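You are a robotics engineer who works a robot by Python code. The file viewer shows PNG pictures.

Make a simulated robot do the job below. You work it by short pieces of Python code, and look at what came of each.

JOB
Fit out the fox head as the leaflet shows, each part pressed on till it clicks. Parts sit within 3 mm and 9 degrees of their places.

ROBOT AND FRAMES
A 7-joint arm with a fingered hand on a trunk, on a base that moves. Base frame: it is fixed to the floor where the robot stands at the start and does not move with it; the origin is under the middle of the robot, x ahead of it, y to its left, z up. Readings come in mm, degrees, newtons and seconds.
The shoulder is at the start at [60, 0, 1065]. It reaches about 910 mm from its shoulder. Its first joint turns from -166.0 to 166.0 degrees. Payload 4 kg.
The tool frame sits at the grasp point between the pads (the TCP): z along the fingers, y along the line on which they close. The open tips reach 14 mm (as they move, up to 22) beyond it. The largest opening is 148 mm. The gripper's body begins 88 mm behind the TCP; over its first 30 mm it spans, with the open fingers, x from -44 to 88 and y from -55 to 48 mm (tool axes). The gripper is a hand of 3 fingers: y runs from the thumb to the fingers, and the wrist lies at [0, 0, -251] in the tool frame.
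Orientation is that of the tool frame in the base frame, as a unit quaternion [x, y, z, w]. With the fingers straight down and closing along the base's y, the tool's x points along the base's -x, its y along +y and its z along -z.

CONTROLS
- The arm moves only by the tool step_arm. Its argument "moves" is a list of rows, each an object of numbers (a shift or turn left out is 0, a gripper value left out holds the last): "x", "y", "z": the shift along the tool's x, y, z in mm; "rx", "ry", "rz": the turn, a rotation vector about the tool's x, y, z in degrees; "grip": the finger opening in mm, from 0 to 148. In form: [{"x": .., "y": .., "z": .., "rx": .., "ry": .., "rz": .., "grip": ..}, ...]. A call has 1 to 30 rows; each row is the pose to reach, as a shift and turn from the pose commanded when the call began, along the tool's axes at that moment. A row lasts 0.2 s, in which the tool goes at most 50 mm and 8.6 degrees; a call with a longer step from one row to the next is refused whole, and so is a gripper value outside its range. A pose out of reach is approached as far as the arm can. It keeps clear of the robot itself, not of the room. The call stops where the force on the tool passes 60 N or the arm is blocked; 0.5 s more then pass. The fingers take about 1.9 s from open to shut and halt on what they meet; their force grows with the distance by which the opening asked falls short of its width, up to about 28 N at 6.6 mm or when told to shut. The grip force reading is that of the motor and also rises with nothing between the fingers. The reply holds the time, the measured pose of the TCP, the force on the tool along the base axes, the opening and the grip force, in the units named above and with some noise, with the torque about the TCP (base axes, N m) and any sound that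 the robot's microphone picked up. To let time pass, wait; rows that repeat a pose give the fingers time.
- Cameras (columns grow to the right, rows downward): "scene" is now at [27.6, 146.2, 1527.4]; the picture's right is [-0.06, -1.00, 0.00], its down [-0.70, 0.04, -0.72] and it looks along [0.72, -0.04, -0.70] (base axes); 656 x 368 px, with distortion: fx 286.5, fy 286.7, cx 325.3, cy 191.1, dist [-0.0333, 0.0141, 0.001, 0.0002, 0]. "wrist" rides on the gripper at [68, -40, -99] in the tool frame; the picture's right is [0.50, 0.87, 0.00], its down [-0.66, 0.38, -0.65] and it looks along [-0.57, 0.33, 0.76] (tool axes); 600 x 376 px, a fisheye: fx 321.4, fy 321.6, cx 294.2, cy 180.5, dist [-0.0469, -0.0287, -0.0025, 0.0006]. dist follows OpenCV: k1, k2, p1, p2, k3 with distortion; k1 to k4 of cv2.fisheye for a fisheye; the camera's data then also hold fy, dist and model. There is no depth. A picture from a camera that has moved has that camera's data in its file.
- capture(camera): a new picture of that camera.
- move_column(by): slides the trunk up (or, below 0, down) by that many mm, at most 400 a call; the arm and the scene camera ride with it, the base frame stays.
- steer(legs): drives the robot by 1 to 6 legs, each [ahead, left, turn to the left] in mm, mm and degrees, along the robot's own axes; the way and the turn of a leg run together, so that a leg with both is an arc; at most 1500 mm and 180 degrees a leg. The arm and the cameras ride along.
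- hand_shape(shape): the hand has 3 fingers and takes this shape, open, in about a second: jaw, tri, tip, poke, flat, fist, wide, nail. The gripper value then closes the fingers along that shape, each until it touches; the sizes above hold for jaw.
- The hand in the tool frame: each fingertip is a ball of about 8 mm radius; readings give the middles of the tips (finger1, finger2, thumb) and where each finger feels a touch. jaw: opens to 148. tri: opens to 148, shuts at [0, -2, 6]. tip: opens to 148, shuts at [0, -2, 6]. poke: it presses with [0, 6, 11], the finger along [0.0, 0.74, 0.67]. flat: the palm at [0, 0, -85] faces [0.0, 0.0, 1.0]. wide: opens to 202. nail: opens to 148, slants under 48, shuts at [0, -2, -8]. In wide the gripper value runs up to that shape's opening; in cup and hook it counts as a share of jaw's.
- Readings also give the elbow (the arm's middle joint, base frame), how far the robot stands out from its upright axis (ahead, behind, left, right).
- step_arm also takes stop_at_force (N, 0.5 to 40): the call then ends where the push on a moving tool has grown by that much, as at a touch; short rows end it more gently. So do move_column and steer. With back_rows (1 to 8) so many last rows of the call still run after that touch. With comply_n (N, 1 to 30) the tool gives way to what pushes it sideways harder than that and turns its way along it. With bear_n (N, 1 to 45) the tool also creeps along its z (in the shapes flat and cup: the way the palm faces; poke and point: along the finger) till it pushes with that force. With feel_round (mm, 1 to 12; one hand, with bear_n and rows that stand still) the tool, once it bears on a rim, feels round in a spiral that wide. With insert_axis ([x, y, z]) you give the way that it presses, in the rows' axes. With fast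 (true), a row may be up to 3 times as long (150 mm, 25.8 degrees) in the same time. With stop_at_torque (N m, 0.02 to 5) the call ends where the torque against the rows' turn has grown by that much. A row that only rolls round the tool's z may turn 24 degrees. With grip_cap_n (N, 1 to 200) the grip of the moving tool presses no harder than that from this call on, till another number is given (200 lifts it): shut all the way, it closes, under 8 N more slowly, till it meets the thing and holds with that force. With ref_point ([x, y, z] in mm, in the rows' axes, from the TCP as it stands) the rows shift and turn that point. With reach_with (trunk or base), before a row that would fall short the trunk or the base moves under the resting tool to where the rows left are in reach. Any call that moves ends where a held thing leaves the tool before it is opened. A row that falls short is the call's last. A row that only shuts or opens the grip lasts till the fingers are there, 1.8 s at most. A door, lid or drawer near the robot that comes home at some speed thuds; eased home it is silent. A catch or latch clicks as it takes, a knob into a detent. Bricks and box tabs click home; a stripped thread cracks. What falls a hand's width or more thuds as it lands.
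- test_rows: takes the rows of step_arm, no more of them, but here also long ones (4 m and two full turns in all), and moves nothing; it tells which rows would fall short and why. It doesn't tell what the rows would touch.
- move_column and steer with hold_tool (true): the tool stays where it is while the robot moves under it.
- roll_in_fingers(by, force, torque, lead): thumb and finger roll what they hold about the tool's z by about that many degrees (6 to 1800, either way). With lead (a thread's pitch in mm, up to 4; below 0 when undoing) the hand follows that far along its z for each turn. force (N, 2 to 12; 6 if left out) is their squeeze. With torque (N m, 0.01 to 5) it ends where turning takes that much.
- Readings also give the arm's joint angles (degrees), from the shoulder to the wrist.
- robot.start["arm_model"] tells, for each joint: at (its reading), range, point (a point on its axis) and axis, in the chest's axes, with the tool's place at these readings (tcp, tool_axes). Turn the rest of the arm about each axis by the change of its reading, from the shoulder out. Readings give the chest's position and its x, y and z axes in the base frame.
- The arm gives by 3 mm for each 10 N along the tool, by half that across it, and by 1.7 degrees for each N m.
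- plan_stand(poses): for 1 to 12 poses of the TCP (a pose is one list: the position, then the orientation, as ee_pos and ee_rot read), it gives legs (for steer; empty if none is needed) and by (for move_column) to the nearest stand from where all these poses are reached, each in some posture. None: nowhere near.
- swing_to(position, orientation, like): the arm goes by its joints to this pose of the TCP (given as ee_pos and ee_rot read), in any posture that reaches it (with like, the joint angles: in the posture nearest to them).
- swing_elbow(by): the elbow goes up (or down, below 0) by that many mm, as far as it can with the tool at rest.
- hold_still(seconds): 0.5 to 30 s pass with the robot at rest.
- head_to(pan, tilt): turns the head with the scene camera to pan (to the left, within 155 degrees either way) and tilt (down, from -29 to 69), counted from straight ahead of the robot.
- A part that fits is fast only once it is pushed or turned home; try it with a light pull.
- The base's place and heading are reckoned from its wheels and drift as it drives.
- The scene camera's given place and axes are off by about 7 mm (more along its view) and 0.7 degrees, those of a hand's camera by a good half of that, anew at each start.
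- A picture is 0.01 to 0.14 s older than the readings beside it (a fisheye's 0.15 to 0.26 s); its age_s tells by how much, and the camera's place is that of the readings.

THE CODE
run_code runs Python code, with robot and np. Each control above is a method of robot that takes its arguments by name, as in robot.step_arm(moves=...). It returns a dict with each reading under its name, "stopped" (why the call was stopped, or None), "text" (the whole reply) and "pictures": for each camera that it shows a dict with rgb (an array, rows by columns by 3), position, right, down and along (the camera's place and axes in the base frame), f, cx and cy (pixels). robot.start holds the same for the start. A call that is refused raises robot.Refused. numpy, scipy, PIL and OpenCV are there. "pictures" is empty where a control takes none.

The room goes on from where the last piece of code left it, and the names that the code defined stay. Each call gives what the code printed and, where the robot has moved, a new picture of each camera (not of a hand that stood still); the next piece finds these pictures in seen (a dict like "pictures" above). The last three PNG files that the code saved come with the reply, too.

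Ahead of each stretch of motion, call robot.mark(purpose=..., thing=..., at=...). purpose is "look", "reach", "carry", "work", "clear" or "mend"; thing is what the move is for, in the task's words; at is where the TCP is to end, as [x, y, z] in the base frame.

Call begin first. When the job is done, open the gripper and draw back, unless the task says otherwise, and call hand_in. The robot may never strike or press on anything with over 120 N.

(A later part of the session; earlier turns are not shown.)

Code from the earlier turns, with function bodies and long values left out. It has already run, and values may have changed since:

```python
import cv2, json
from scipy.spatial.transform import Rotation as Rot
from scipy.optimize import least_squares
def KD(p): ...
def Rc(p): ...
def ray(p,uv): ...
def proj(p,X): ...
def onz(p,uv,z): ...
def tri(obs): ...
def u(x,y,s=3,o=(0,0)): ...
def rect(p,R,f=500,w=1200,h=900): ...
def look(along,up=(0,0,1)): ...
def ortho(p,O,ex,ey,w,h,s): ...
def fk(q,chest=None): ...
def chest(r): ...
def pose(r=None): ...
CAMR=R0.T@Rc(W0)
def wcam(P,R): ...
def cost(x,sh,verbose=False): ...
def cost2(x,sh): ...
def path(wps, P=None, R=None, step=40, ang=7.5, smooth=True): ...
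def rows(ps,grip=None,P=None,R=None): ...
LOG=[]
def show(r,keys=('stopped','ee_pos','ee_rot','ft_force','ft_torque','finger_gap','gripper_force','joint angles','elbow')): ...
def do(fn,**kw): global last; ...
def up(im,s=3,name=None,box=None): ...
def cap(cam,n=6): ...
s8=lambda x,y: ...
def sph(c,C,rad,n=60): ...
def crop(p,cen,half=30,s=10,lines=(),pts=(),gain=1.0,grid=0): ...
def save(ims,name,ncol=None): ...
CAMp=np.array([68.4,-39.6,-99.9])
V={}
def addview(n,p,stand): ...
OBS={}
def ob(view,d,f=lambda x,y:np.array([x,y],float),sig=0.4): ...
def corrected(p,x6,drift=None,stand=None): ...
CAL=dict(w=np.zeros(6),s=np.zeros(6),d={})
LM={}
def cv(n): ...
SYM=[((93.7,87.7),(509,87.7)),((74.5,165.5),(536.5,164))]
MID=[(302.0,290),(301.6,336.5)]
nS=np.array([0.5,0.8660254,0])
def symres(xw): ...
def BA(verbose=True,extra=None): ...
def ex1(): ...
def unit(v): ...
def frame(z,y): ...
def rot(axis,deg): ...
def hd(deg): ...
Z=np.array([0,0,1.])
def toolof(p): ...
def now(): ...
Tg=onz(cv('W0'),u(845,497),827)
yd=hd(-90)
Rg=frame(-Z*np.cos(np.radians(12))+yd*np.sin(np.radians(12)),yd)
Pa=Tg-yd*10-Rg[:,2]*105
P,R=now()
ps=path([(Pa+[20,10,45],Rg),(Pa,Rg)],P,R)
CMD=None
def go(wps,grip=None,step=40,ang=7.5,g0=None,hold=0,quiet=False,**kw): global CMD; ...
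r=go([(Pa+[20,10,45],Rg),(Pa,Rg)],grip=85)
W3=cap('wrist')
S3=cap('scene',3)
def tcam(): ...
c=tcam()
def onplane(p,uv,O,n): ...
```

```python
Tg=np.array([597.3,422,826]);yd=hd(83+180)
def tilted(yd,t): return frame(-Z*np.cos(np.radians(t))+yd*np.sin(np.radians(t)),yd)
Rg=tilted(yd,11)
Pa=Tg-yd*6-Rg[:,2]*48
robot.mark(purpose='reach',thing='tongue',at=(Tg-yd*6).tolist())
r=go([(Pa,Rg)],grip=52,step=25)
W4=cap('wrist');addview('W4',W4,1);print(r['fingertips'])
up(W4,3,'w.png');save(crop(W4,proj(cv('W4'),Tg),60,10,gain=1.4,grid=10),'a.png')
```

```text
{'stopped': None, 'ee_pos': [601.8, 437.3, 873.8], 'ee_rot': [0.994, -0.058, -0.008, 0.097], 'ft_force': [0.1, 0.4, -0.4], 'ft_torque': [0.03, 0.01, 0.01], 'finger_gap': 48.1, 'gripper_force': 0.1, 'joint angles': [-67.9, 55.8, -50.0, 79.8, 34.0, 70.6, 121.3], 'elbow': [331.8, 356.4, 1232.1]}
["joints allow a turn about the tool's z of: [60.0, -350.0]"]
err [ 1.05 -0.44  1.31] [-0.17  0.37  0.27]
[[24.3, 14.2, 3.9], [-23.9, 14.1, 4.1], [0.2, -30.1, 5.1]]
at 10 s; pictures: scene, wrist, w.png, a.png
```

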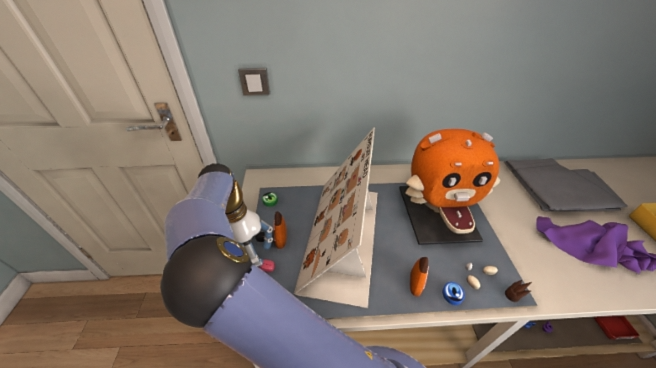

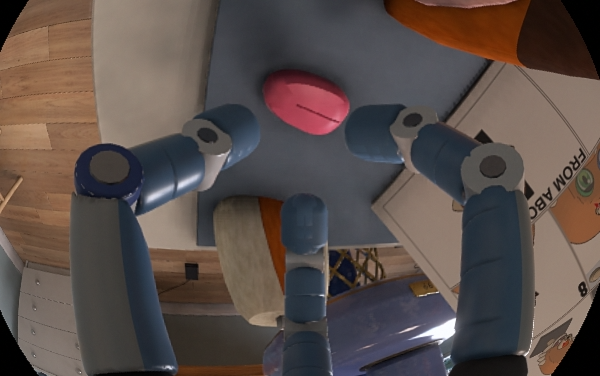

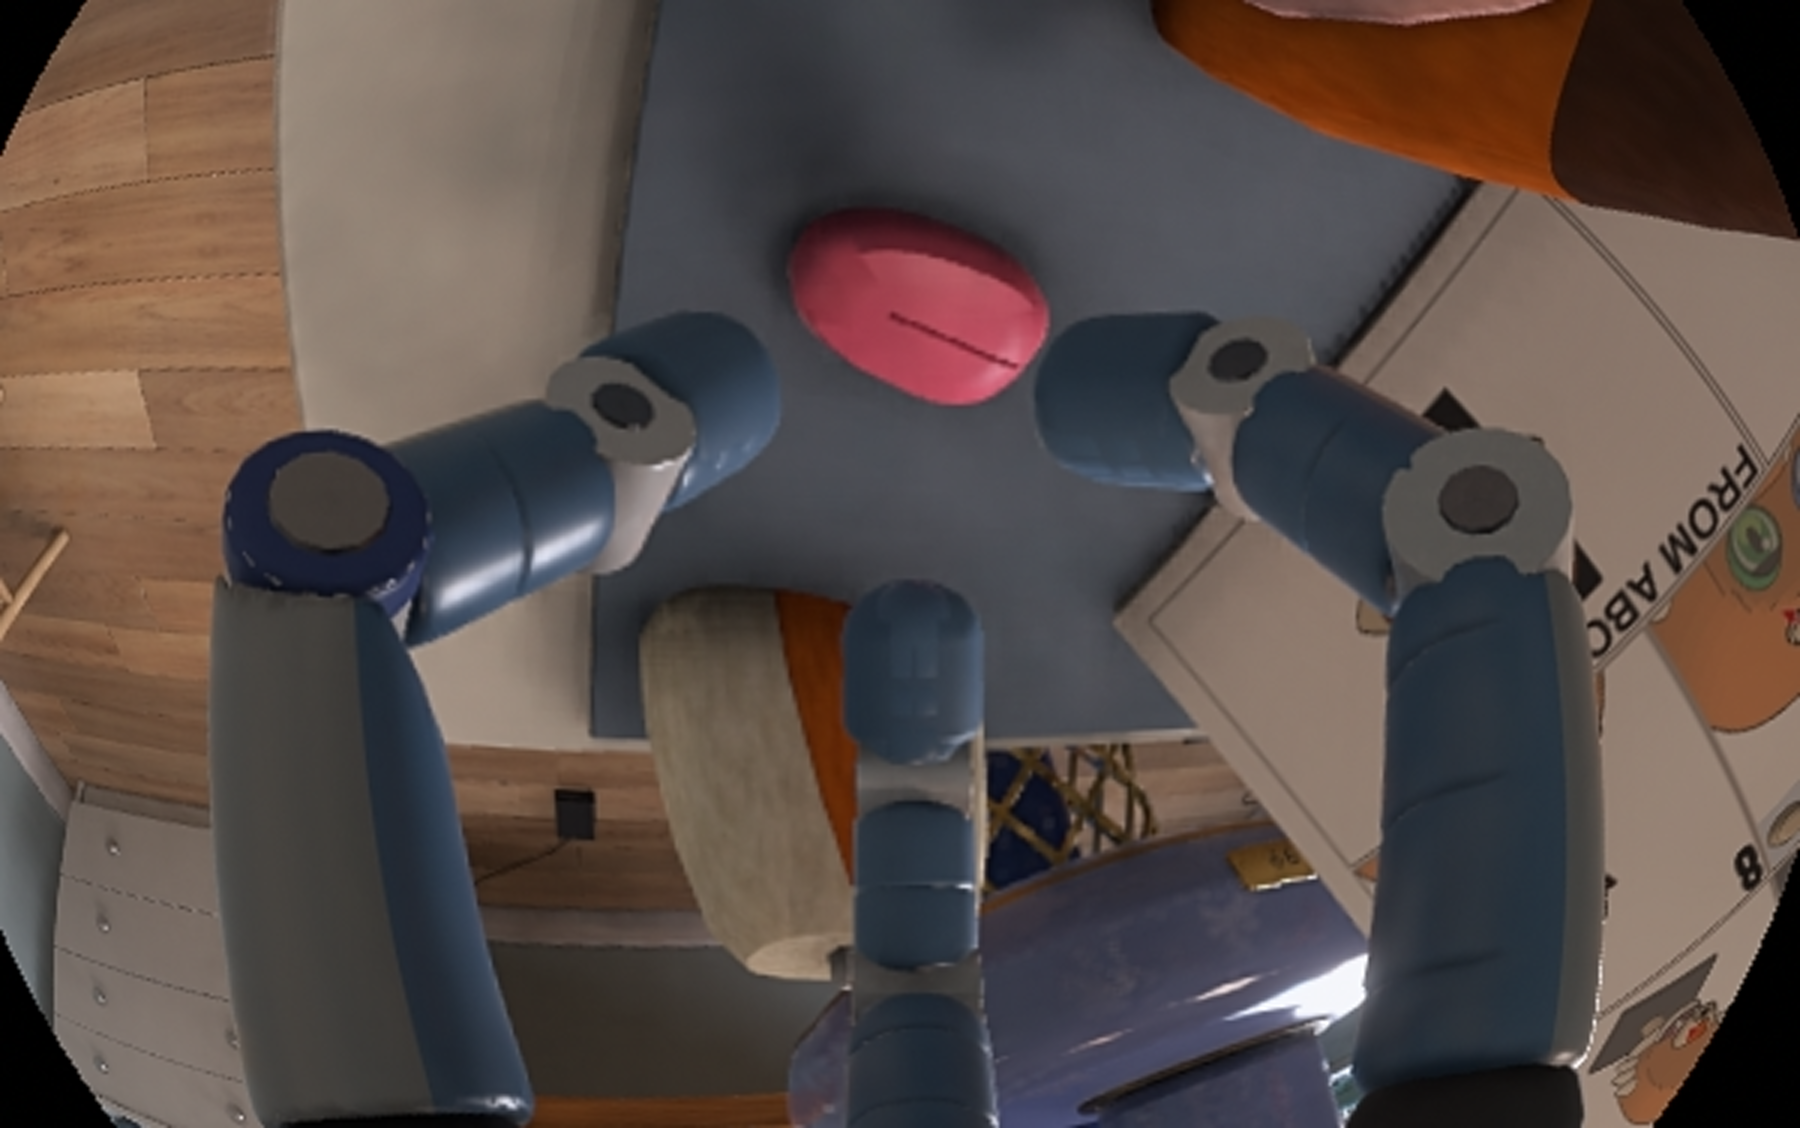

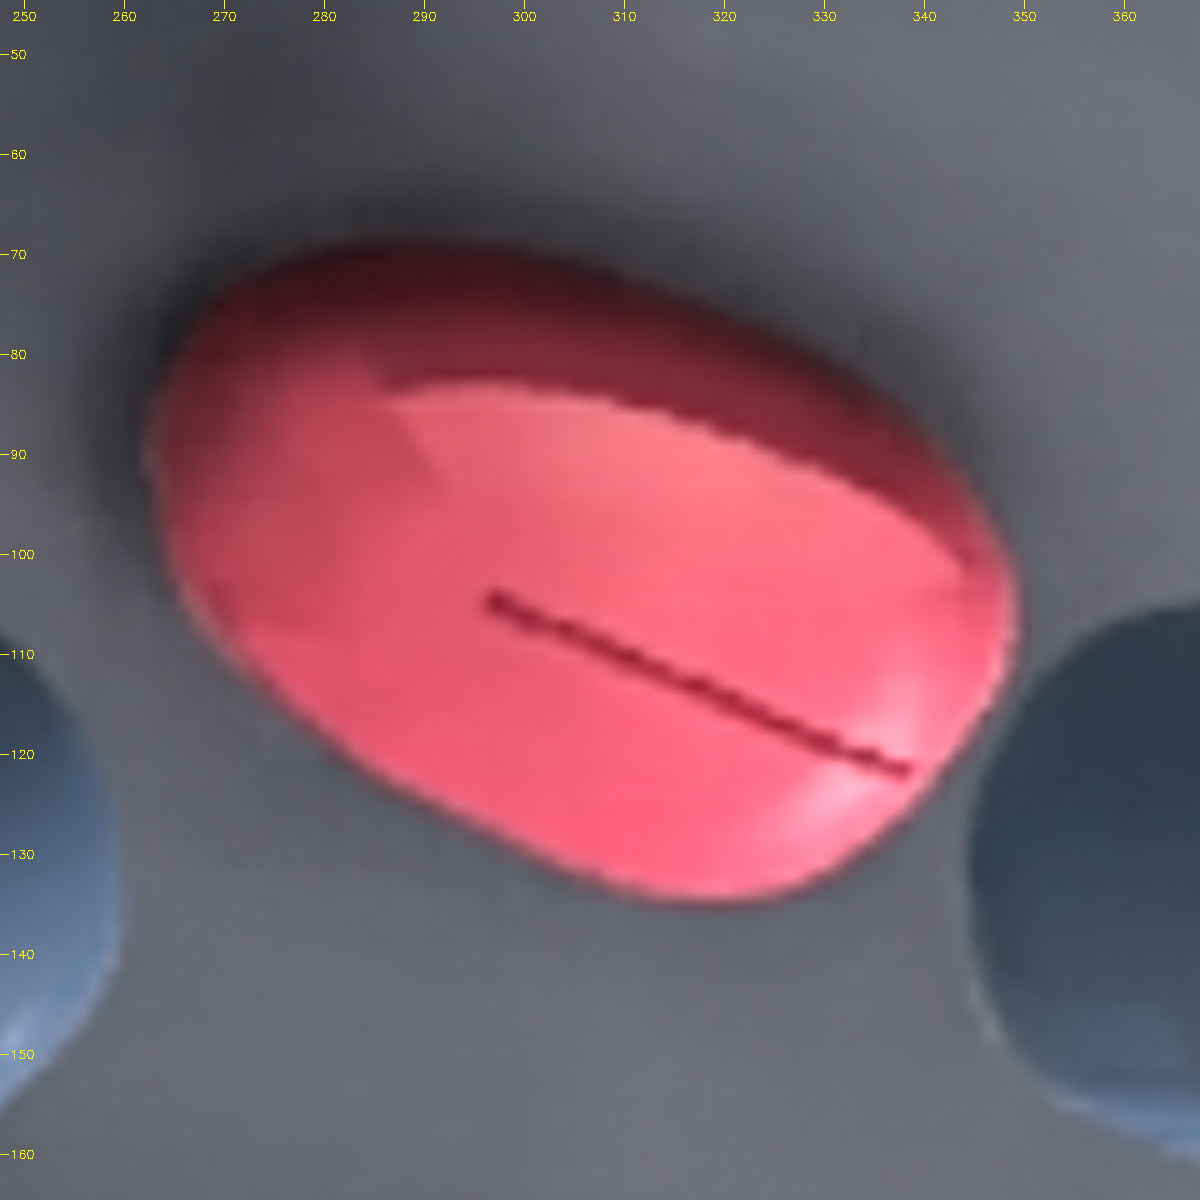

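```python
from scipy.spatial import ConvexHull
from scipy import ndimage as ndi
def contour(p,seed,fn,thr,half=70,s=4,n=120):
    x0,y0=int(seed[0])-half,int(seed[1])-half
    M=np.array([[1/s,0,x0],[0,1/s,y0]])
    src=p['rgbf'] if 'rgbf' in p else p['rgb'].astype(np.float32)
    im=cv2.warpAffine(src,M,(2*half*s,2*half*s),flags=cv2.INTER_CUBIC|cv2.WARP_INVERSE_MAP)
    m=ndi.binary_fill_holes(fn(im)>thr);lab,_=ndi.label(m)
    l=lab[int((seed[1]-y0)*s),int((seed[0]-x0)*s)]
    if l==0: l=np.bincount(lab[lab>0]).argmax()
    c=max(cv2.findContours((lab==l).astype(np.uint8),cv2.RETR_EXTERNAL,cv2.CHAIN_APPROX_NONE)[0],key=len)[:,0,:]/s+[x0,y0]
    return c[np.linspace(0,len(c)-1,min(n,len(c))).astype(int)]
def hull2(uv):
    h=ConvexHull(uv);v=uv[h.vertices];return np.vstack([v,v[:1]]),h.equations
def sdist(uv,pts):
    _,eq=hull2(uv);return (pts@eq[:,:2].T+eq[:,2]).max(1)
TT=np.linspace(0,2*np.pi,48,endpoint=False)
def ring(a,b,z,cx=0,cy=0,e=2,egg=0):
    c,s=np.cos(TT),np.sin(TT);x=np.sign(c)*abs(c)**(2/e);y=np.sign(s)*abs(s)**(2/e)
    return np.c_[cx+a*x,cy+b*y*(1+egg*x),np.full(len(TT),z)]
red=lambda im:(im[...,0]-im[...,1])/(im.sum(-1)+30)
CT={}
for v in('W3','W4','W0','S1'):
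    p=V[v]['p'];CT[v]=contour(p,proj(cv(v),Tg),red,0.10,half=60 if v in('W3','W4') else 16,n=80 if v in('W3','W4') else 25)
GRV={'W3':[(299.5,65),(330.3,83.7)],'W4':[(296,104.5),(338.7,121.8)],'S3':[u(222,748,8,(235,170)),u(290,758,8,(235,170))]}
ob('W4',dict(matNL=(590,737),lfBN=(1113,622),g1=(1548,190)),u,.8);del OBS['g1']['W4']
BA(False,ex1)
def tongueM(s):
    return np.vstack([ring(s[0],s[1],0,0,0,s[9]),ring(s[2],s[3],s[4],0,0,s[9]),ring(s[5],s[6],s[7],s[8],0,s[9]),ring(s[5]*.8,s[6]*.5,s[10],s[8],0,s[9])])
def place(M,P,R): return M@R.T+P
s0=np.array([22,14,25,16,6,20,14,14,-4,2.4,18])
def res(x):
    R=rot(Z,x[3]);X=place(tongueM(x[4:15]),x[:3],R);o=[(x[4:15]-s0)/np.array([4,4,4,4,4,4,4,4,4,.5,4])*.5,[(x[2]-812)/4]]
    for v,c in CT.items(): o.append(sdist(proj(cv(v),X),c)*(1 if v in('W3','W4') else .5))
    G=place(np.array([[x[15],0,x[14]],[x[16],0,x[14]]]),x[:3],R)
    for v,g in GRV.items(): o.append((proj(cv(v),G)-g).ravel()*(2 if v!='S3' else .5))
    return np.concatenate(o)
s=least_squares(res,np.r_[597,422,812,83,s0,8,-20],loss='soft_l1');xt=s.x;print(s.cost,xt)
X=place(tongueM(xt[4:15]),xt[:3],rot(Z,xt[3]))
save([crop(V[v]['p'],CT[v].mean(0),*((50,8) if v in('W3','W4') else (16,25)),[hull2(proj(cv(v),X))[0]]+[(proj(cv(v),X[i*48:i*48+48]),(255,255,0)) for i in (0,2)],CT[v],1.3) for v in CT],'a.png',2)
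```

```text
cost 61.856850732319415 w [-3.7   1.35  3.56 -0.68  0.08  0.47] [0.21 1.53 1.2  0.13 0.05 0.07] 
s [ 1.2   2.08  1.99  0.33  0.11 -0.32] d {0: array([-4.86,  0.83,  0.24])} sym [ 1.66  0.56 -3.77 -1.9   0.09 -2.09]
44.27563397041612 [595.87 419.8  811.88  83.2   21.17  11.98  26.71  15.4    5.17  19.32  15.42  14.28  -2.21   2.43  16.47   9.81 -17.77]
at 10 s; pictures: a.png
```

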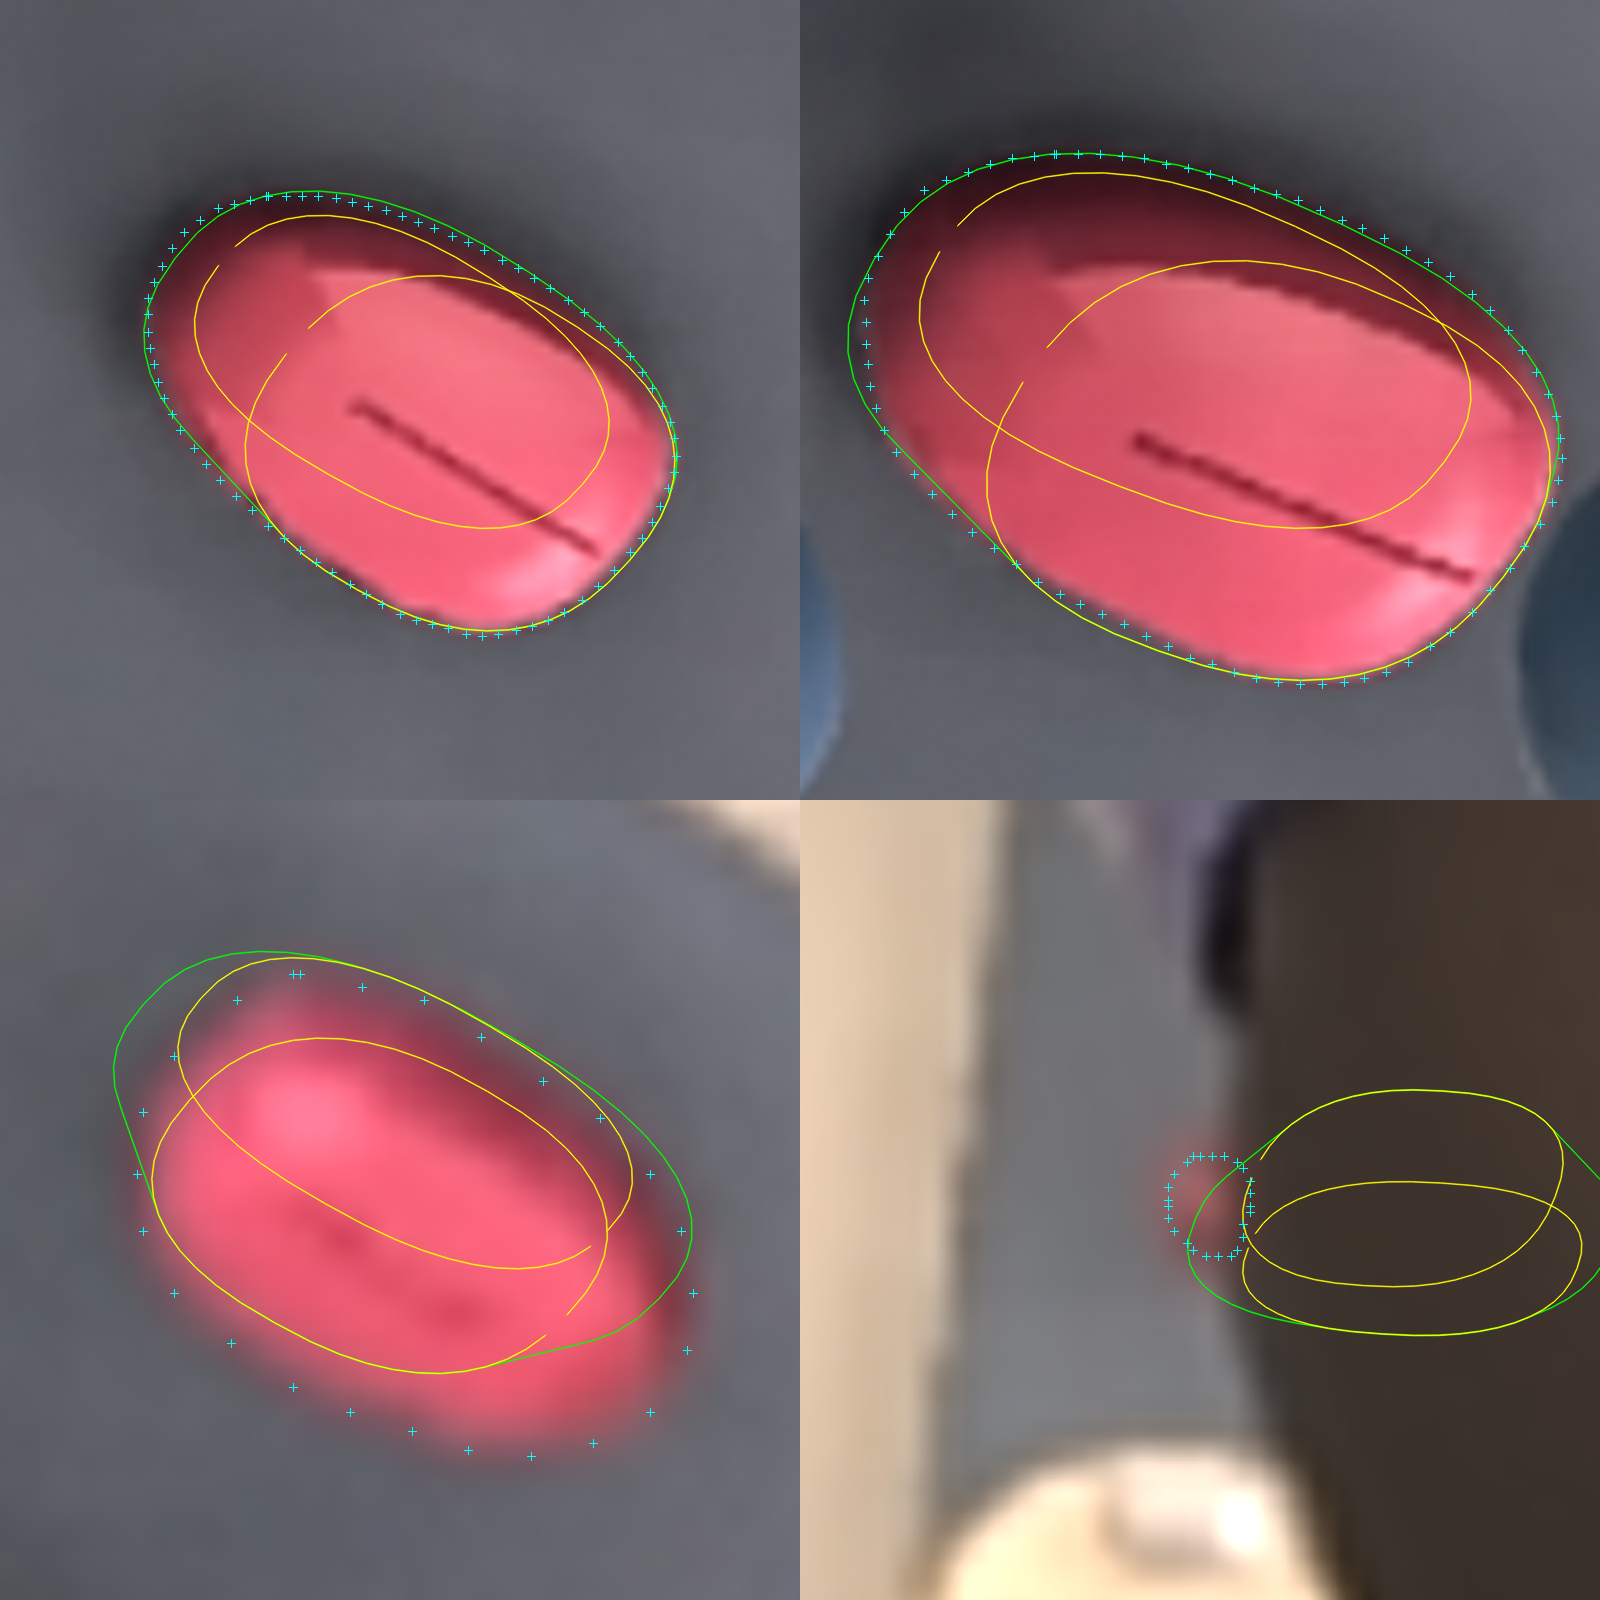

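```python
Tc=xt[:3].copy();yd=hd(83.2+180);Rg=tilted(yd,11)
Pg=Tc-yd*8.5;Pg[2]=812+20
robot.mark(purpose='reach',thing='tongue',at=Pg.tolist())
r=go([(Pg-Rg[:,2]*8,Rg)],grip=56,step=15)
print(r['fingertips'])
r=go([(Pg-Z*8,Rg)],step=4,stop_at_force=2.5)
P,R=now();print(P,np.array(r['fingertips'])@R.T+P)
W5=cap('wrist',4);addview('W5',W5,1)
```

```text
{'stopped': None, 'ee_pos': [597.1, 432.2, 841.3], 'ee_rot': [0.994, -0.059, -0.003, 0.097], 'ft_force': [-0.1, -0.3, -0.3], 'ft_torque': [-0.02, -0.02, -0.01], 'finger_gap': 56.2, 'gripper_force': 0.0, 'joint angles': [-68.3, 57.5, -48.4, 83.4, 35.4, 65.3, 120.4], 'elbow': [332.6, 363.0, 1225.5]}
["joints allow a turn about the tool's z of: [60.0, -350.0]"]
err [-1.21  1.56  0.04] [-0.08 -0.13  0.02]
[[30.7, 17.7, 5.6], [-30.7, 17.9, 6.1], [-0.2, -35.8, 6.3]]
{'stopped': "stopped in row 5: the force on the tool changed by as much as was asked; the commanded pose now lies on the row's line, as far along as the tool got", 'ee_pos': [599.4, 429.5, 830.9], 'ee_rot': [0.994, -0.059, -0.003, 0.096], 'ft_force': [0.4, 0.6, 0.1], 'ft_torque': [0.03, 0.04, 0.0], 'finger_gap': 56.4, 'gripper_force': 0.1, 'joint angles': [-67.8, 58.3, -47.8, 83.6, 35.9, 64.2, 120.1], 'elbow': [335.8, 364.4, 1218.9]}
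['touch: [-, -, [-1.9, -39.1, 15.2]]', "joints allow a turn about the tool's z of: [60.0, -350.0]", "stopped in row 5: the force on the tool changed by as much as was asked; the commanded pose now lies on the row's line, as far along as the tool got"]
err [1.39 1.26 5.85] [-0.05 -0.22  0.22]
[598.27 429.5  829.85] [[626.66 407.66 827.86]
 [565.63 414.4  827.17]
 [602.   463.23 816.82]]
at 13 s; pictures: scene, wrist
```

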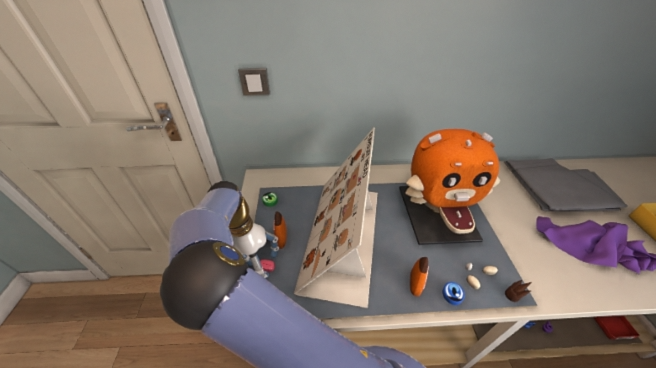

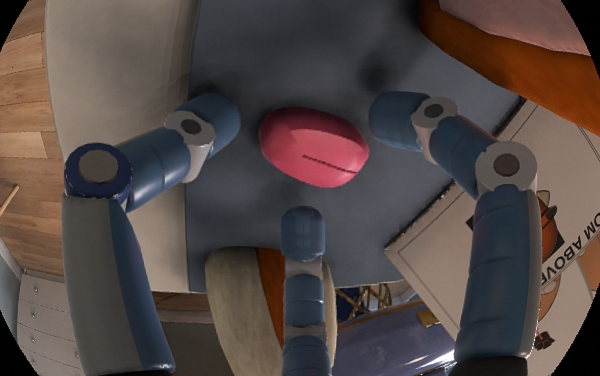

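```python
ZT=807.7
def ex1():
    return np.array([LM['matNL'][2]-ZT,LM['matNR'][2]-ZT,LM['tc'][2]-ZT+2,LM['plFL'][2]-LM['plFR'][2],LM['eyeL'][2]-LM['eyeR'][2],LM['brL'][2]-LM['brR'][2],LM['earL'][2]-LM['earR'][2],LM['thL'][2]-LM['thR'][2],LM['lfTF'][2]-LM['lfTN'][2]])/0.5
def chk(k,half=14,s=14,views=None,name='a.png',ncol=None):
    ims=[]
    for v in views or OBS[k]:
        uv=proj(cv(v),LM[k]);im=crop(V[v]['p'],uv,half,s,[sph(cv(v),LM[k],1)[:0].reshape(0,2)] if 0 else [],[uv],1.3,5)
        cv2.putText(im,v+' '+k,(30,im.shape[0]-8),0,.6,(255,255,255),1);ims.append(im)
    return ims
save(chk('matNL',10,15,['W0','W1','W2','W3','W4','W5'])+chk('lfBN',10,15,['W0','W1','S3','W3','W4','W5'])+chk('mpeg',10,15,['W0','W1','W2','W3','S1','S2']),'a.png',6)
up(W5,3,'w.png')
```

```text
at 13 s; pictures: a.png, w.png
```

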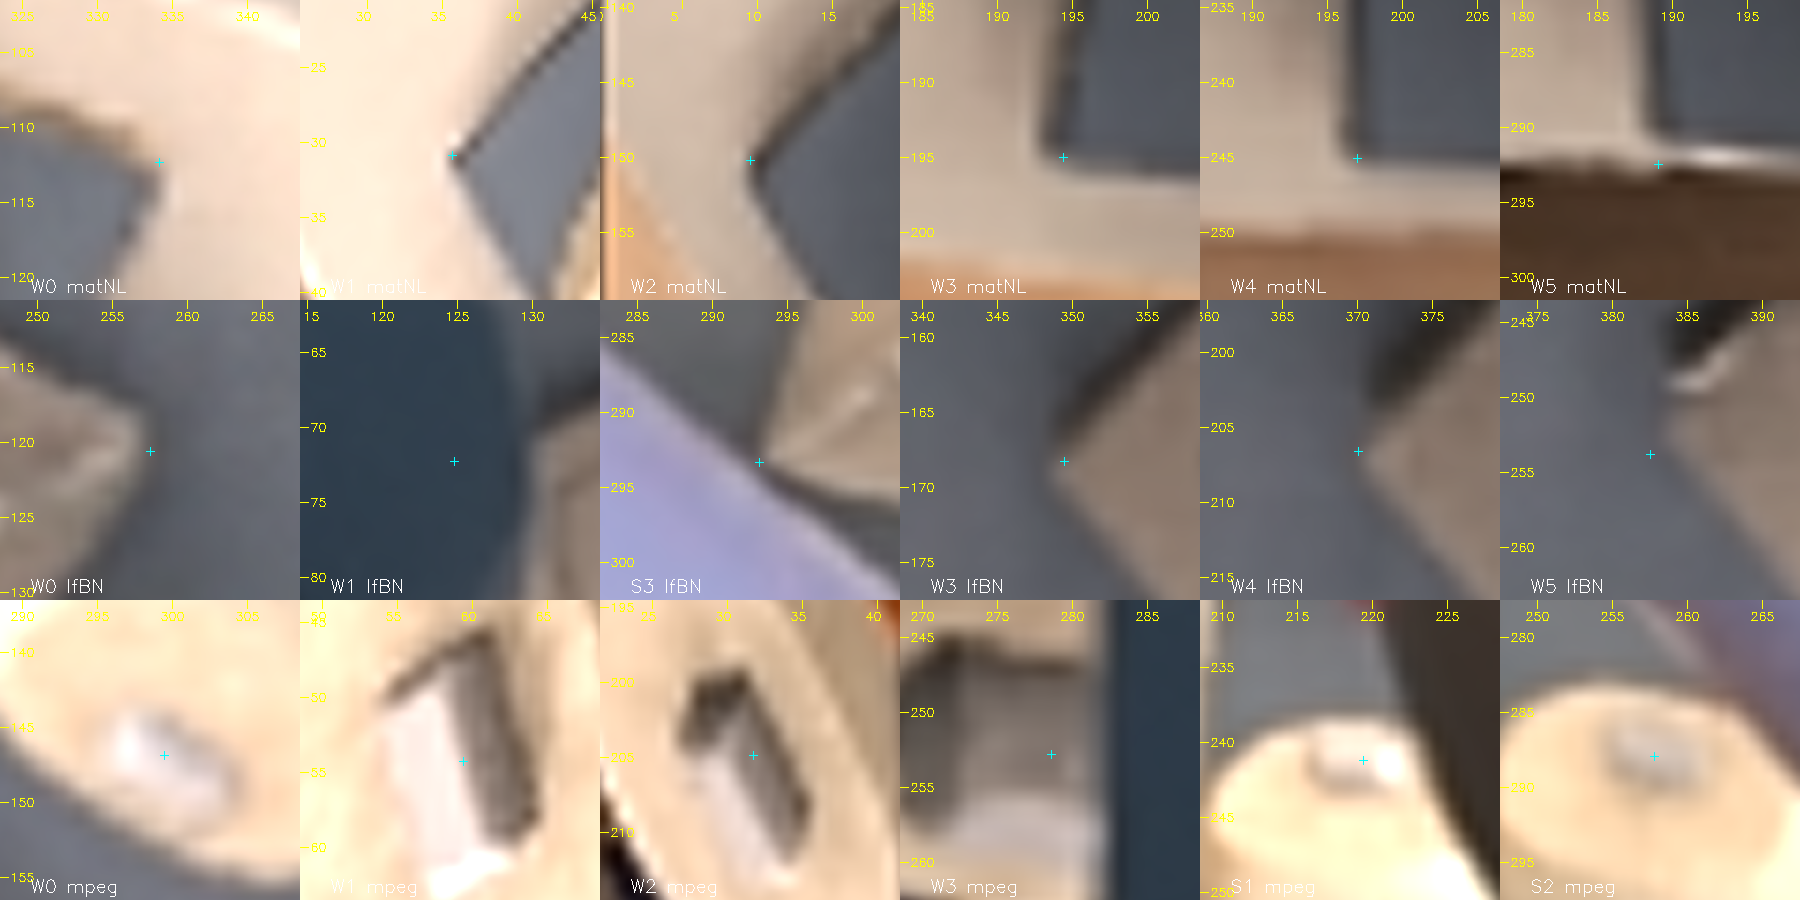

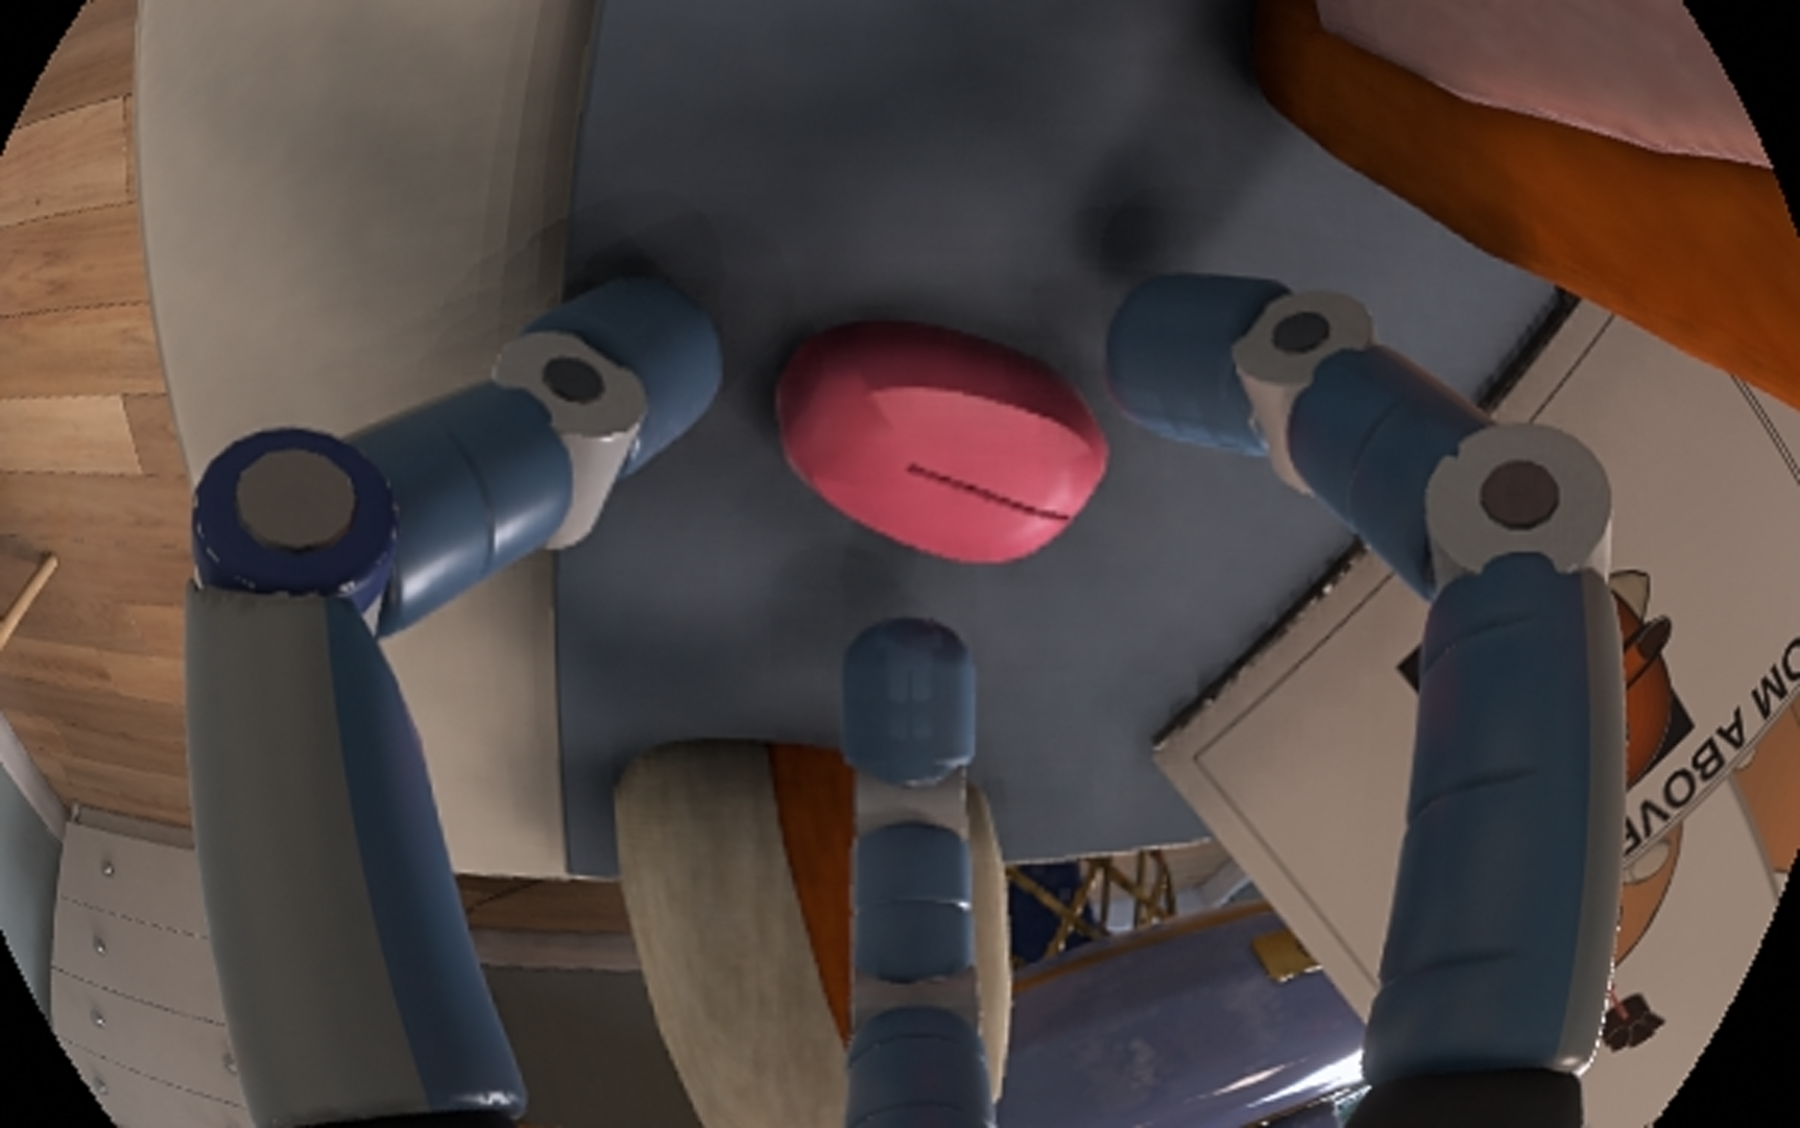

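```python
OBS['matNL'].update(W0=(np.array([334.3,113.2]),.5),W1=(np.array([36.2,31.3]),.5),W2=(np.array([9.9,151.2]),.5),W3=(np.array([194.4,195.6]),.5),W4=(np.array([197.3,245.4]),.5),W5=(np.array([188.9,291.3]),.5))
del OBS['lfBN']['W1']; del OBS['mpeg']['W3']
OBS['lfBN'].update(W0=(np.array([257.4,120]),.8),W3=(np.array([348.8,168.8]),.5),W4=(np.array([370.2,206.8]),.5),W5=(np.array([383.5,252]),.8))
for v,q in dict(W3=(1083,508),W4=(1152,617),W5=(1196,758),W1=(397,222)).items(): ob(v,dict(fr=q),u,.6)
def symres(xw):
    c=corrected(wcam(np.zeros(3),np.eye(3)),xw);o=[]
    M=np.eye(3)-2*np.outer(nS,nS)
    for a,b in SYM:
        da=ray(c,a);t=(11-c['position'][0])/da[0];X=c['position']+da*t
        o+=list((proj(c,M@X)-b)/3)
    for m in MID:
        d=ray(c,m);X=c['position']+d*(165 if m[1]<300 else 145);o.append(X@nS/0.6)
    return o
BA(True,ex1);print(tcam()['position'])
CT['W5']=contour(W5,(312,148),red,0.10,half=75,n=80);CT.pop('S1',None)
GRV['W5']=[u(908,468),u(1068,518)]
def tongueM(s):
    # loft along x: stations (x, half width, z low, z high)
    o=[]
    for x,b,z0,z1 in s[:20].reshape(5,4):
        r=ring(b,(z1-z0)/2,0,0,(z1+z0)/2,s[20]);o.append(np.c_[np.full(48,x),r[:,0],r[:,1]])
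    return np.vstack(o)
s0=np.array([-23,9,2,14, -16,14,0,18, 0,15.5,0,18, 14,13,0,16, 24,6,1,9, 3.5])
def res(x):
    R=rot(Z,x[3]);X=place(tongueM(x[4:25]),x[:3],R);o=[(x[4:25]-s0)/np.r_[np.tile([3,4,1.5,4],5),1]*.7,[(x[2]-ZT)/.3,(x[4]+x[20]-1)/.1]]
    for v,c in CT.items(): o.append((sdist(proj(cv(v),X),c)-.4)*(1 if v!='W0' else .3))
    G=place(np.array([[x[25],0,x[27]],[x[26],0,x[28]]]),x[:3],R)
    for v,g in GRV.items(): o.append((proj(cv(v),G)-g).ravel()*(2 if v!='S3' else .5))
    return np.concatenate(o)
s=least_squares(res,np.r_[597,422,ZT,83,s0,8,-20,18,18],loss='soft_l1');xt=s.x;print(s.cost,xt[:4],xt[4:24].reshape(5,4),xt[24:])
X=place(tongueM(xt[4:25]),xt[:3],rot(Z,xt[3]))
save([crop(V[v]['p'],CT[v].mean(0),*((66,6) if v!='W0' else (16,25)),[hull2(proj(cv(v),X))[0]]+[(proj(cv(v),X[i*48:i*48+48]),(255,255,0)) for i in range(5)],CT[v],1.3) for v in CT],'a.png',2)
```

```text
cost 55.77133606811155 w [-3.65 -1.82  6.46 -0.5   0.04  0.37] [0.38 0.92 0.74 0.12 0.07 0.1 ] 
s [ 3.63  4.67  1.64  0.25  0.06 -0.39] d {0: array([-5.5 , -1.34,  0.31])} sym [ 0.37  0.31 -1.02 -0.19  0.14 -1.24]
tongue [ 759.97 -111.77  915.27] [4.5 2.6 4.1] {'S2': 0.1, 'S1': 0.1, 'W0': 0.1}
thL [722.62 -98.55 914.37] [3.2 2.1 3.1] {'S2': 0.1, 'S1': 0.3, 'W0': 0.2}
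thR [ 728.94 -136.47  914.39] [3.3 2.3 3.1] {'S2': 0.0, 'S1': 0.1, 'W0': 0.2}
plFL [731.92 -19.24 803.33] [4.  1.9 4.7] {'S2': 0.1, 'S1': 0.1}
plFR [ 765.17 -220.78  803.31] [4.5 3.4 4.7] {'S2': 0.5, 'S1': 0.3, 'W0': 0.5}
eyeL [ 785.26  -63.96 1017.74] [3.6 1.9 2.5] {'S2': 0.2, 'S1': 0.1, 'W0': 0.2}
eyeR [ 799.14 -148.18 1017.75] [3.7 2.3 2.5] {'S2': 0.2, 'S1': 0.0, 'W0': 0.3}
brL [ 783.52  -63.95 1074.05] [1.5 1.2 1.1] {'S2': 0.0, 'S1': 0.1, 'W0': 0.1, 'W1': 0.4}
brR [ 796.55 -147.15 1074.2 ] [1.7 1.4 1.1] {'S2': 0.2, 'S1': 0.1, 'W0': 0.2, 'W1': 0.6}
tuft [ 841.82  -95.55 1101.44] [1.8 1.4 1.2] {'S2': 0.1, 'S1': 0.2, 'W0': 0.3, 'W1': 0.6}
earL [ 869.76  -16.51 1089.95] [1.6 1.3 1.2] {'S2': 0.3, 'S1': 0.1, 'W2': 0.7}
earR [ 896.16 -163.89 1089.93] [2.6 1.8 1.3] {'S2': 0.1, 'S1': 0.1, 'W0': 0.3}
muz [ 786.17 -110.52  960.83] [4.7 2.6 3.8] {'S2': 0.1, 'S1': 0.1, 'W0': 0.2}
matNR [ 560.76 -301.89  807.68] [1.8 1.6 0.5] {'W0': 0.0, 'S1': 0.3, 'S2': 0.4}
ptooth [ 656.47 -150.6   814.51] [4.8 3.6 5.9] {'W0': 0.1, 'S1': 0.2, 'S2': 0.2}
pbr1 [ 610.97 -152.67  809.5 ] [4.2 3.5 5.7] {'W0': 0.1, 'S1': 0.2, 'S2': 0.2}
pbr2 [ 653.72 -209.78  809.79] [4.7 4.  5.8] {'W0': 0.1, 'S1': 0.1, 'S2': 0.2}
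lfTF [ 929.44  145.97 1075.15] [1.4 1.6 1. ] {'S1': 0.3, 'S2': 0.3, 'W2': 0.2}
lfTN [ 510.42  177.62 1074.99] [0.9 0.9 0.9] {'S2': 1.6, 'W0': 1.0, 'W1': 0.9}
matNL [437.09 448.98 808.17] [0.8 0.4 0.6] {'S1': 0.9, 'S2': 0.9, 'W0': 0.5, 'W1': 0.7, 'W2': 0.4, 'W3': 0.4, 'W4': 0.8, 'W5': 0.4}
tc [401.57 506.88 805.67] [1.8 1.6 0.5] {'S1': 0.7, 'S2': 1.7, 'W0': 2.8}
mpeg [489.25 401.06 893.54] [0.8 0.7 1.2] {'S1': 0.3, 'S2': 1.2, 'W0': 1.0, 'W1': 0.2, 'W2': 0.6}
lfB [941.9  100.99 801.54] [21.3  3.  18.7] {'S1': 0.4, 'S2': 0.4}
lfBN [522.35 326.89 813.76] [0.9 1.  1.1] {'W0': 0.1, 'W3': 0.6, 'W4': 0.4, 'W5': 1.3}
nose [690.15 456.22 817.12] [0.7 0.8 2.1] {'W0': 0.4, 'W2': 0.2}
g1 [682.57 311.25 820.32] [0.7 1.3 1.7] {'W1': 0.4, 'W2': 0.7, 'W3': 0.2}
g2 [831.97 300.59 822.83] [1.4 1.6 2.7] {'W1': 0.4, 'W2': 0.4}
g3 [828.66 258.72 898.35] [1.5 1.8 2.2] {'W1': 0.8, 'W2': 0.9}
g4 [729.31 267.36 900.73] [0.9 1.6 2. ] {'W1': 0.4, 'W2': 0.5}
g5 [628.05 276.8  903.77] [0.7 1.5 2.1] {'W1': 0.3, 'W2': 0.4}
g6 [724.23 223.98 976.05] [0.9 1.8 1.7] {'W1': 0.3, 'W2': 0.3}
g7 [822.9  219.92 980.26] [1.3 1.9 1.6] {'W1': 0.4, 'W2': 0.5}
fr [532.87 323.39 820.91] [0.9 1.  1.1] {'W3': 1.4, 'W4': 0.2, 'W5': 0.9, 'W1': 1.0}
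[ 64.12 -41.33 -93.82]
73.71144840019022 [595.13 419.36 807.42  84.34] [[-22.05  10.46   0.53  11.64]
 [-15.52  15.04  -5.01  14.06]
 [ -0.48  15.71  -7.36  15.01]
 [ 16.09  12.44  -5.7   10.94]
 [ 23.05   6.04  -5.64  12.06]] [  3.79   7.84 -20.11  12.28  12.47]
at 13 s; pictures: a.png
```

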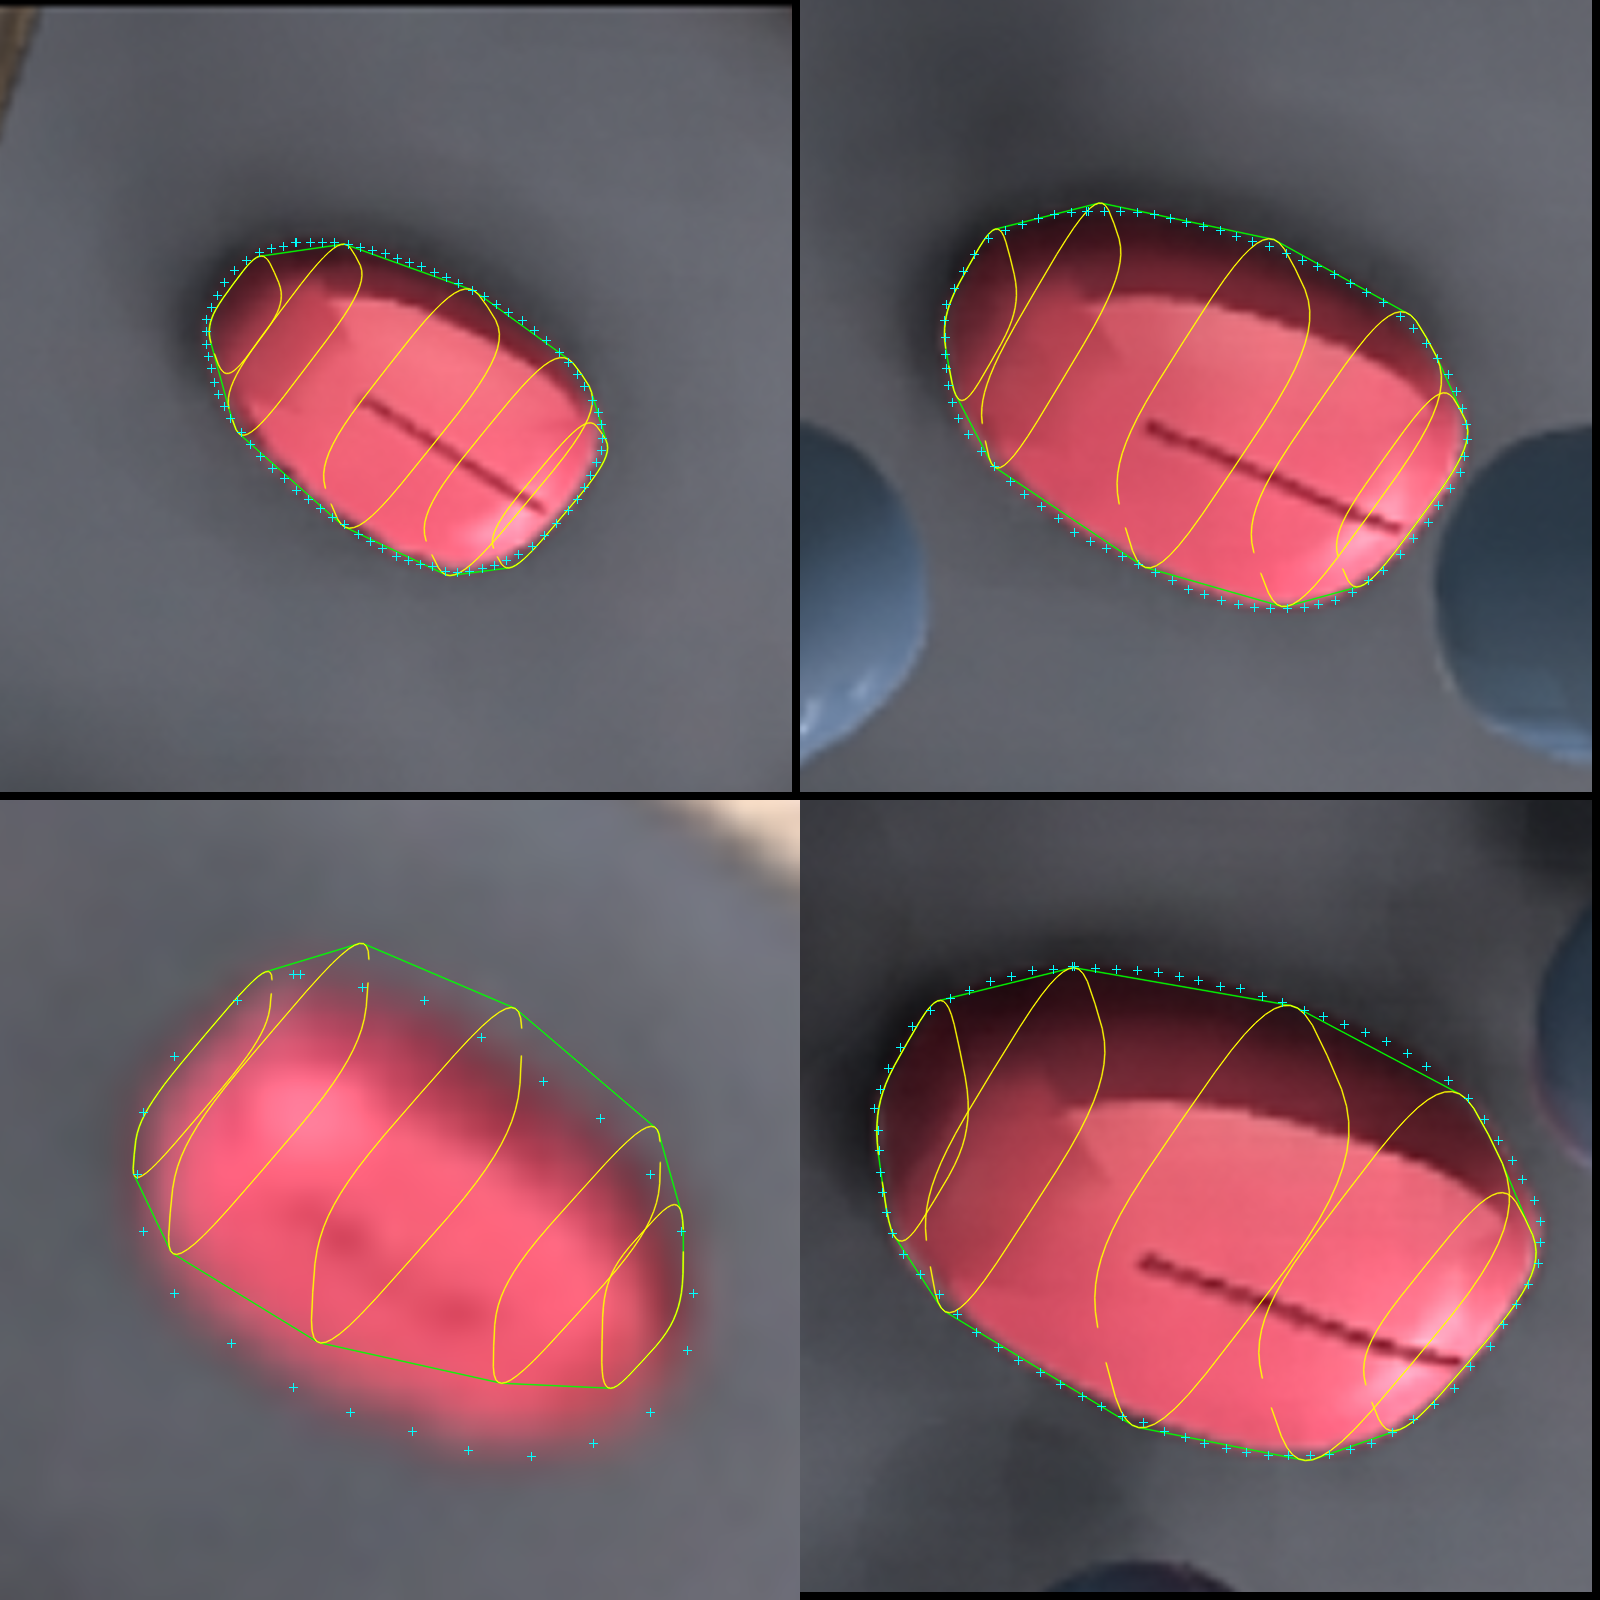

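```python
def rel(d,grip=None,n=1,rv=(0,0,0),hold=0,quiet=False,**kw):
    # shift by d (base axes) and turn by rv (base axes, deg) from the commanded pose
    P,R=now();ms=[]
    for i in list(range(1,n+1))+[n]*hold:
        t=R.T@np.array(d,float)*i/n;w=R.T@np.array(rv,float)*i/n
        m=dict(x=float(t[0]),y=float(t[1]),z=float(t[2]),rx=float(w[0]),ry=float(w[1]),rz=float(w[2]))
        if grip is not None: m['grip']=float(grip)
        ms.append(m)
    r=do('step_arm',moves=ms,**kw)
    if not quiet: show(r);print('moved',now()[0]-P,'tips',r['fingertips'])
    return r
robot.mark(purpose='reach',thing='tongue',at=[596.5,428.5,826.5])
r=rel([-1.5,-1,0],grip=0,hold=1,grip_cap_n=3)
W6=cap('wrist',4);addview('W6',W6,1);up(W6,3,'w.png')
for fn,q in LOG:
    Pf,Rf,_=fk(q['joint angles'],chest(q));print(fn,np.array(q['ee_pos'])-Pf)
```

```text
{'stopped': None, 'ee_pos': [597.8, 429.2, 830.1], 'ee_rot': [0.994, -0.059, -0.003, 0.097], 'ft_force': [0.7, -0.9, 0.3], 'ft_torque': [0.01, 0.0, 0.02], 'finger_gap': 37.4, 'gripper_force': 0.1, 'joint angles': [-67.9, 58.2, -47.8, 84.0, 35.8, 64.0, 120.0], 'elbow': [334.6, 362.4, 1221.6]}
["joints allow a turn about the tool's z of: [60.0, -350.0]"]
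moved [-1.28 -0.38  0.24] tips [[22.5, 13.3, 6.4], [-24.0, 13.3, 6.2], [-0.1, -24.7, 6.2]]
step_arm [-0.25  0.5  -1.72]
steer [-1.43 -0.05 -1.48]
step_arm [-0.35 -1.68 -0.53]
step_arm [-0.2  -0.6  -1.73]
step_arm [ 0.24  0.26 -0.12]
step_arm [ 1.06 -0.97 -0.79]
step_arm [ 0.18  0.43 -1.07]
at 14 s; pictures: scene, wrist, w.png
```

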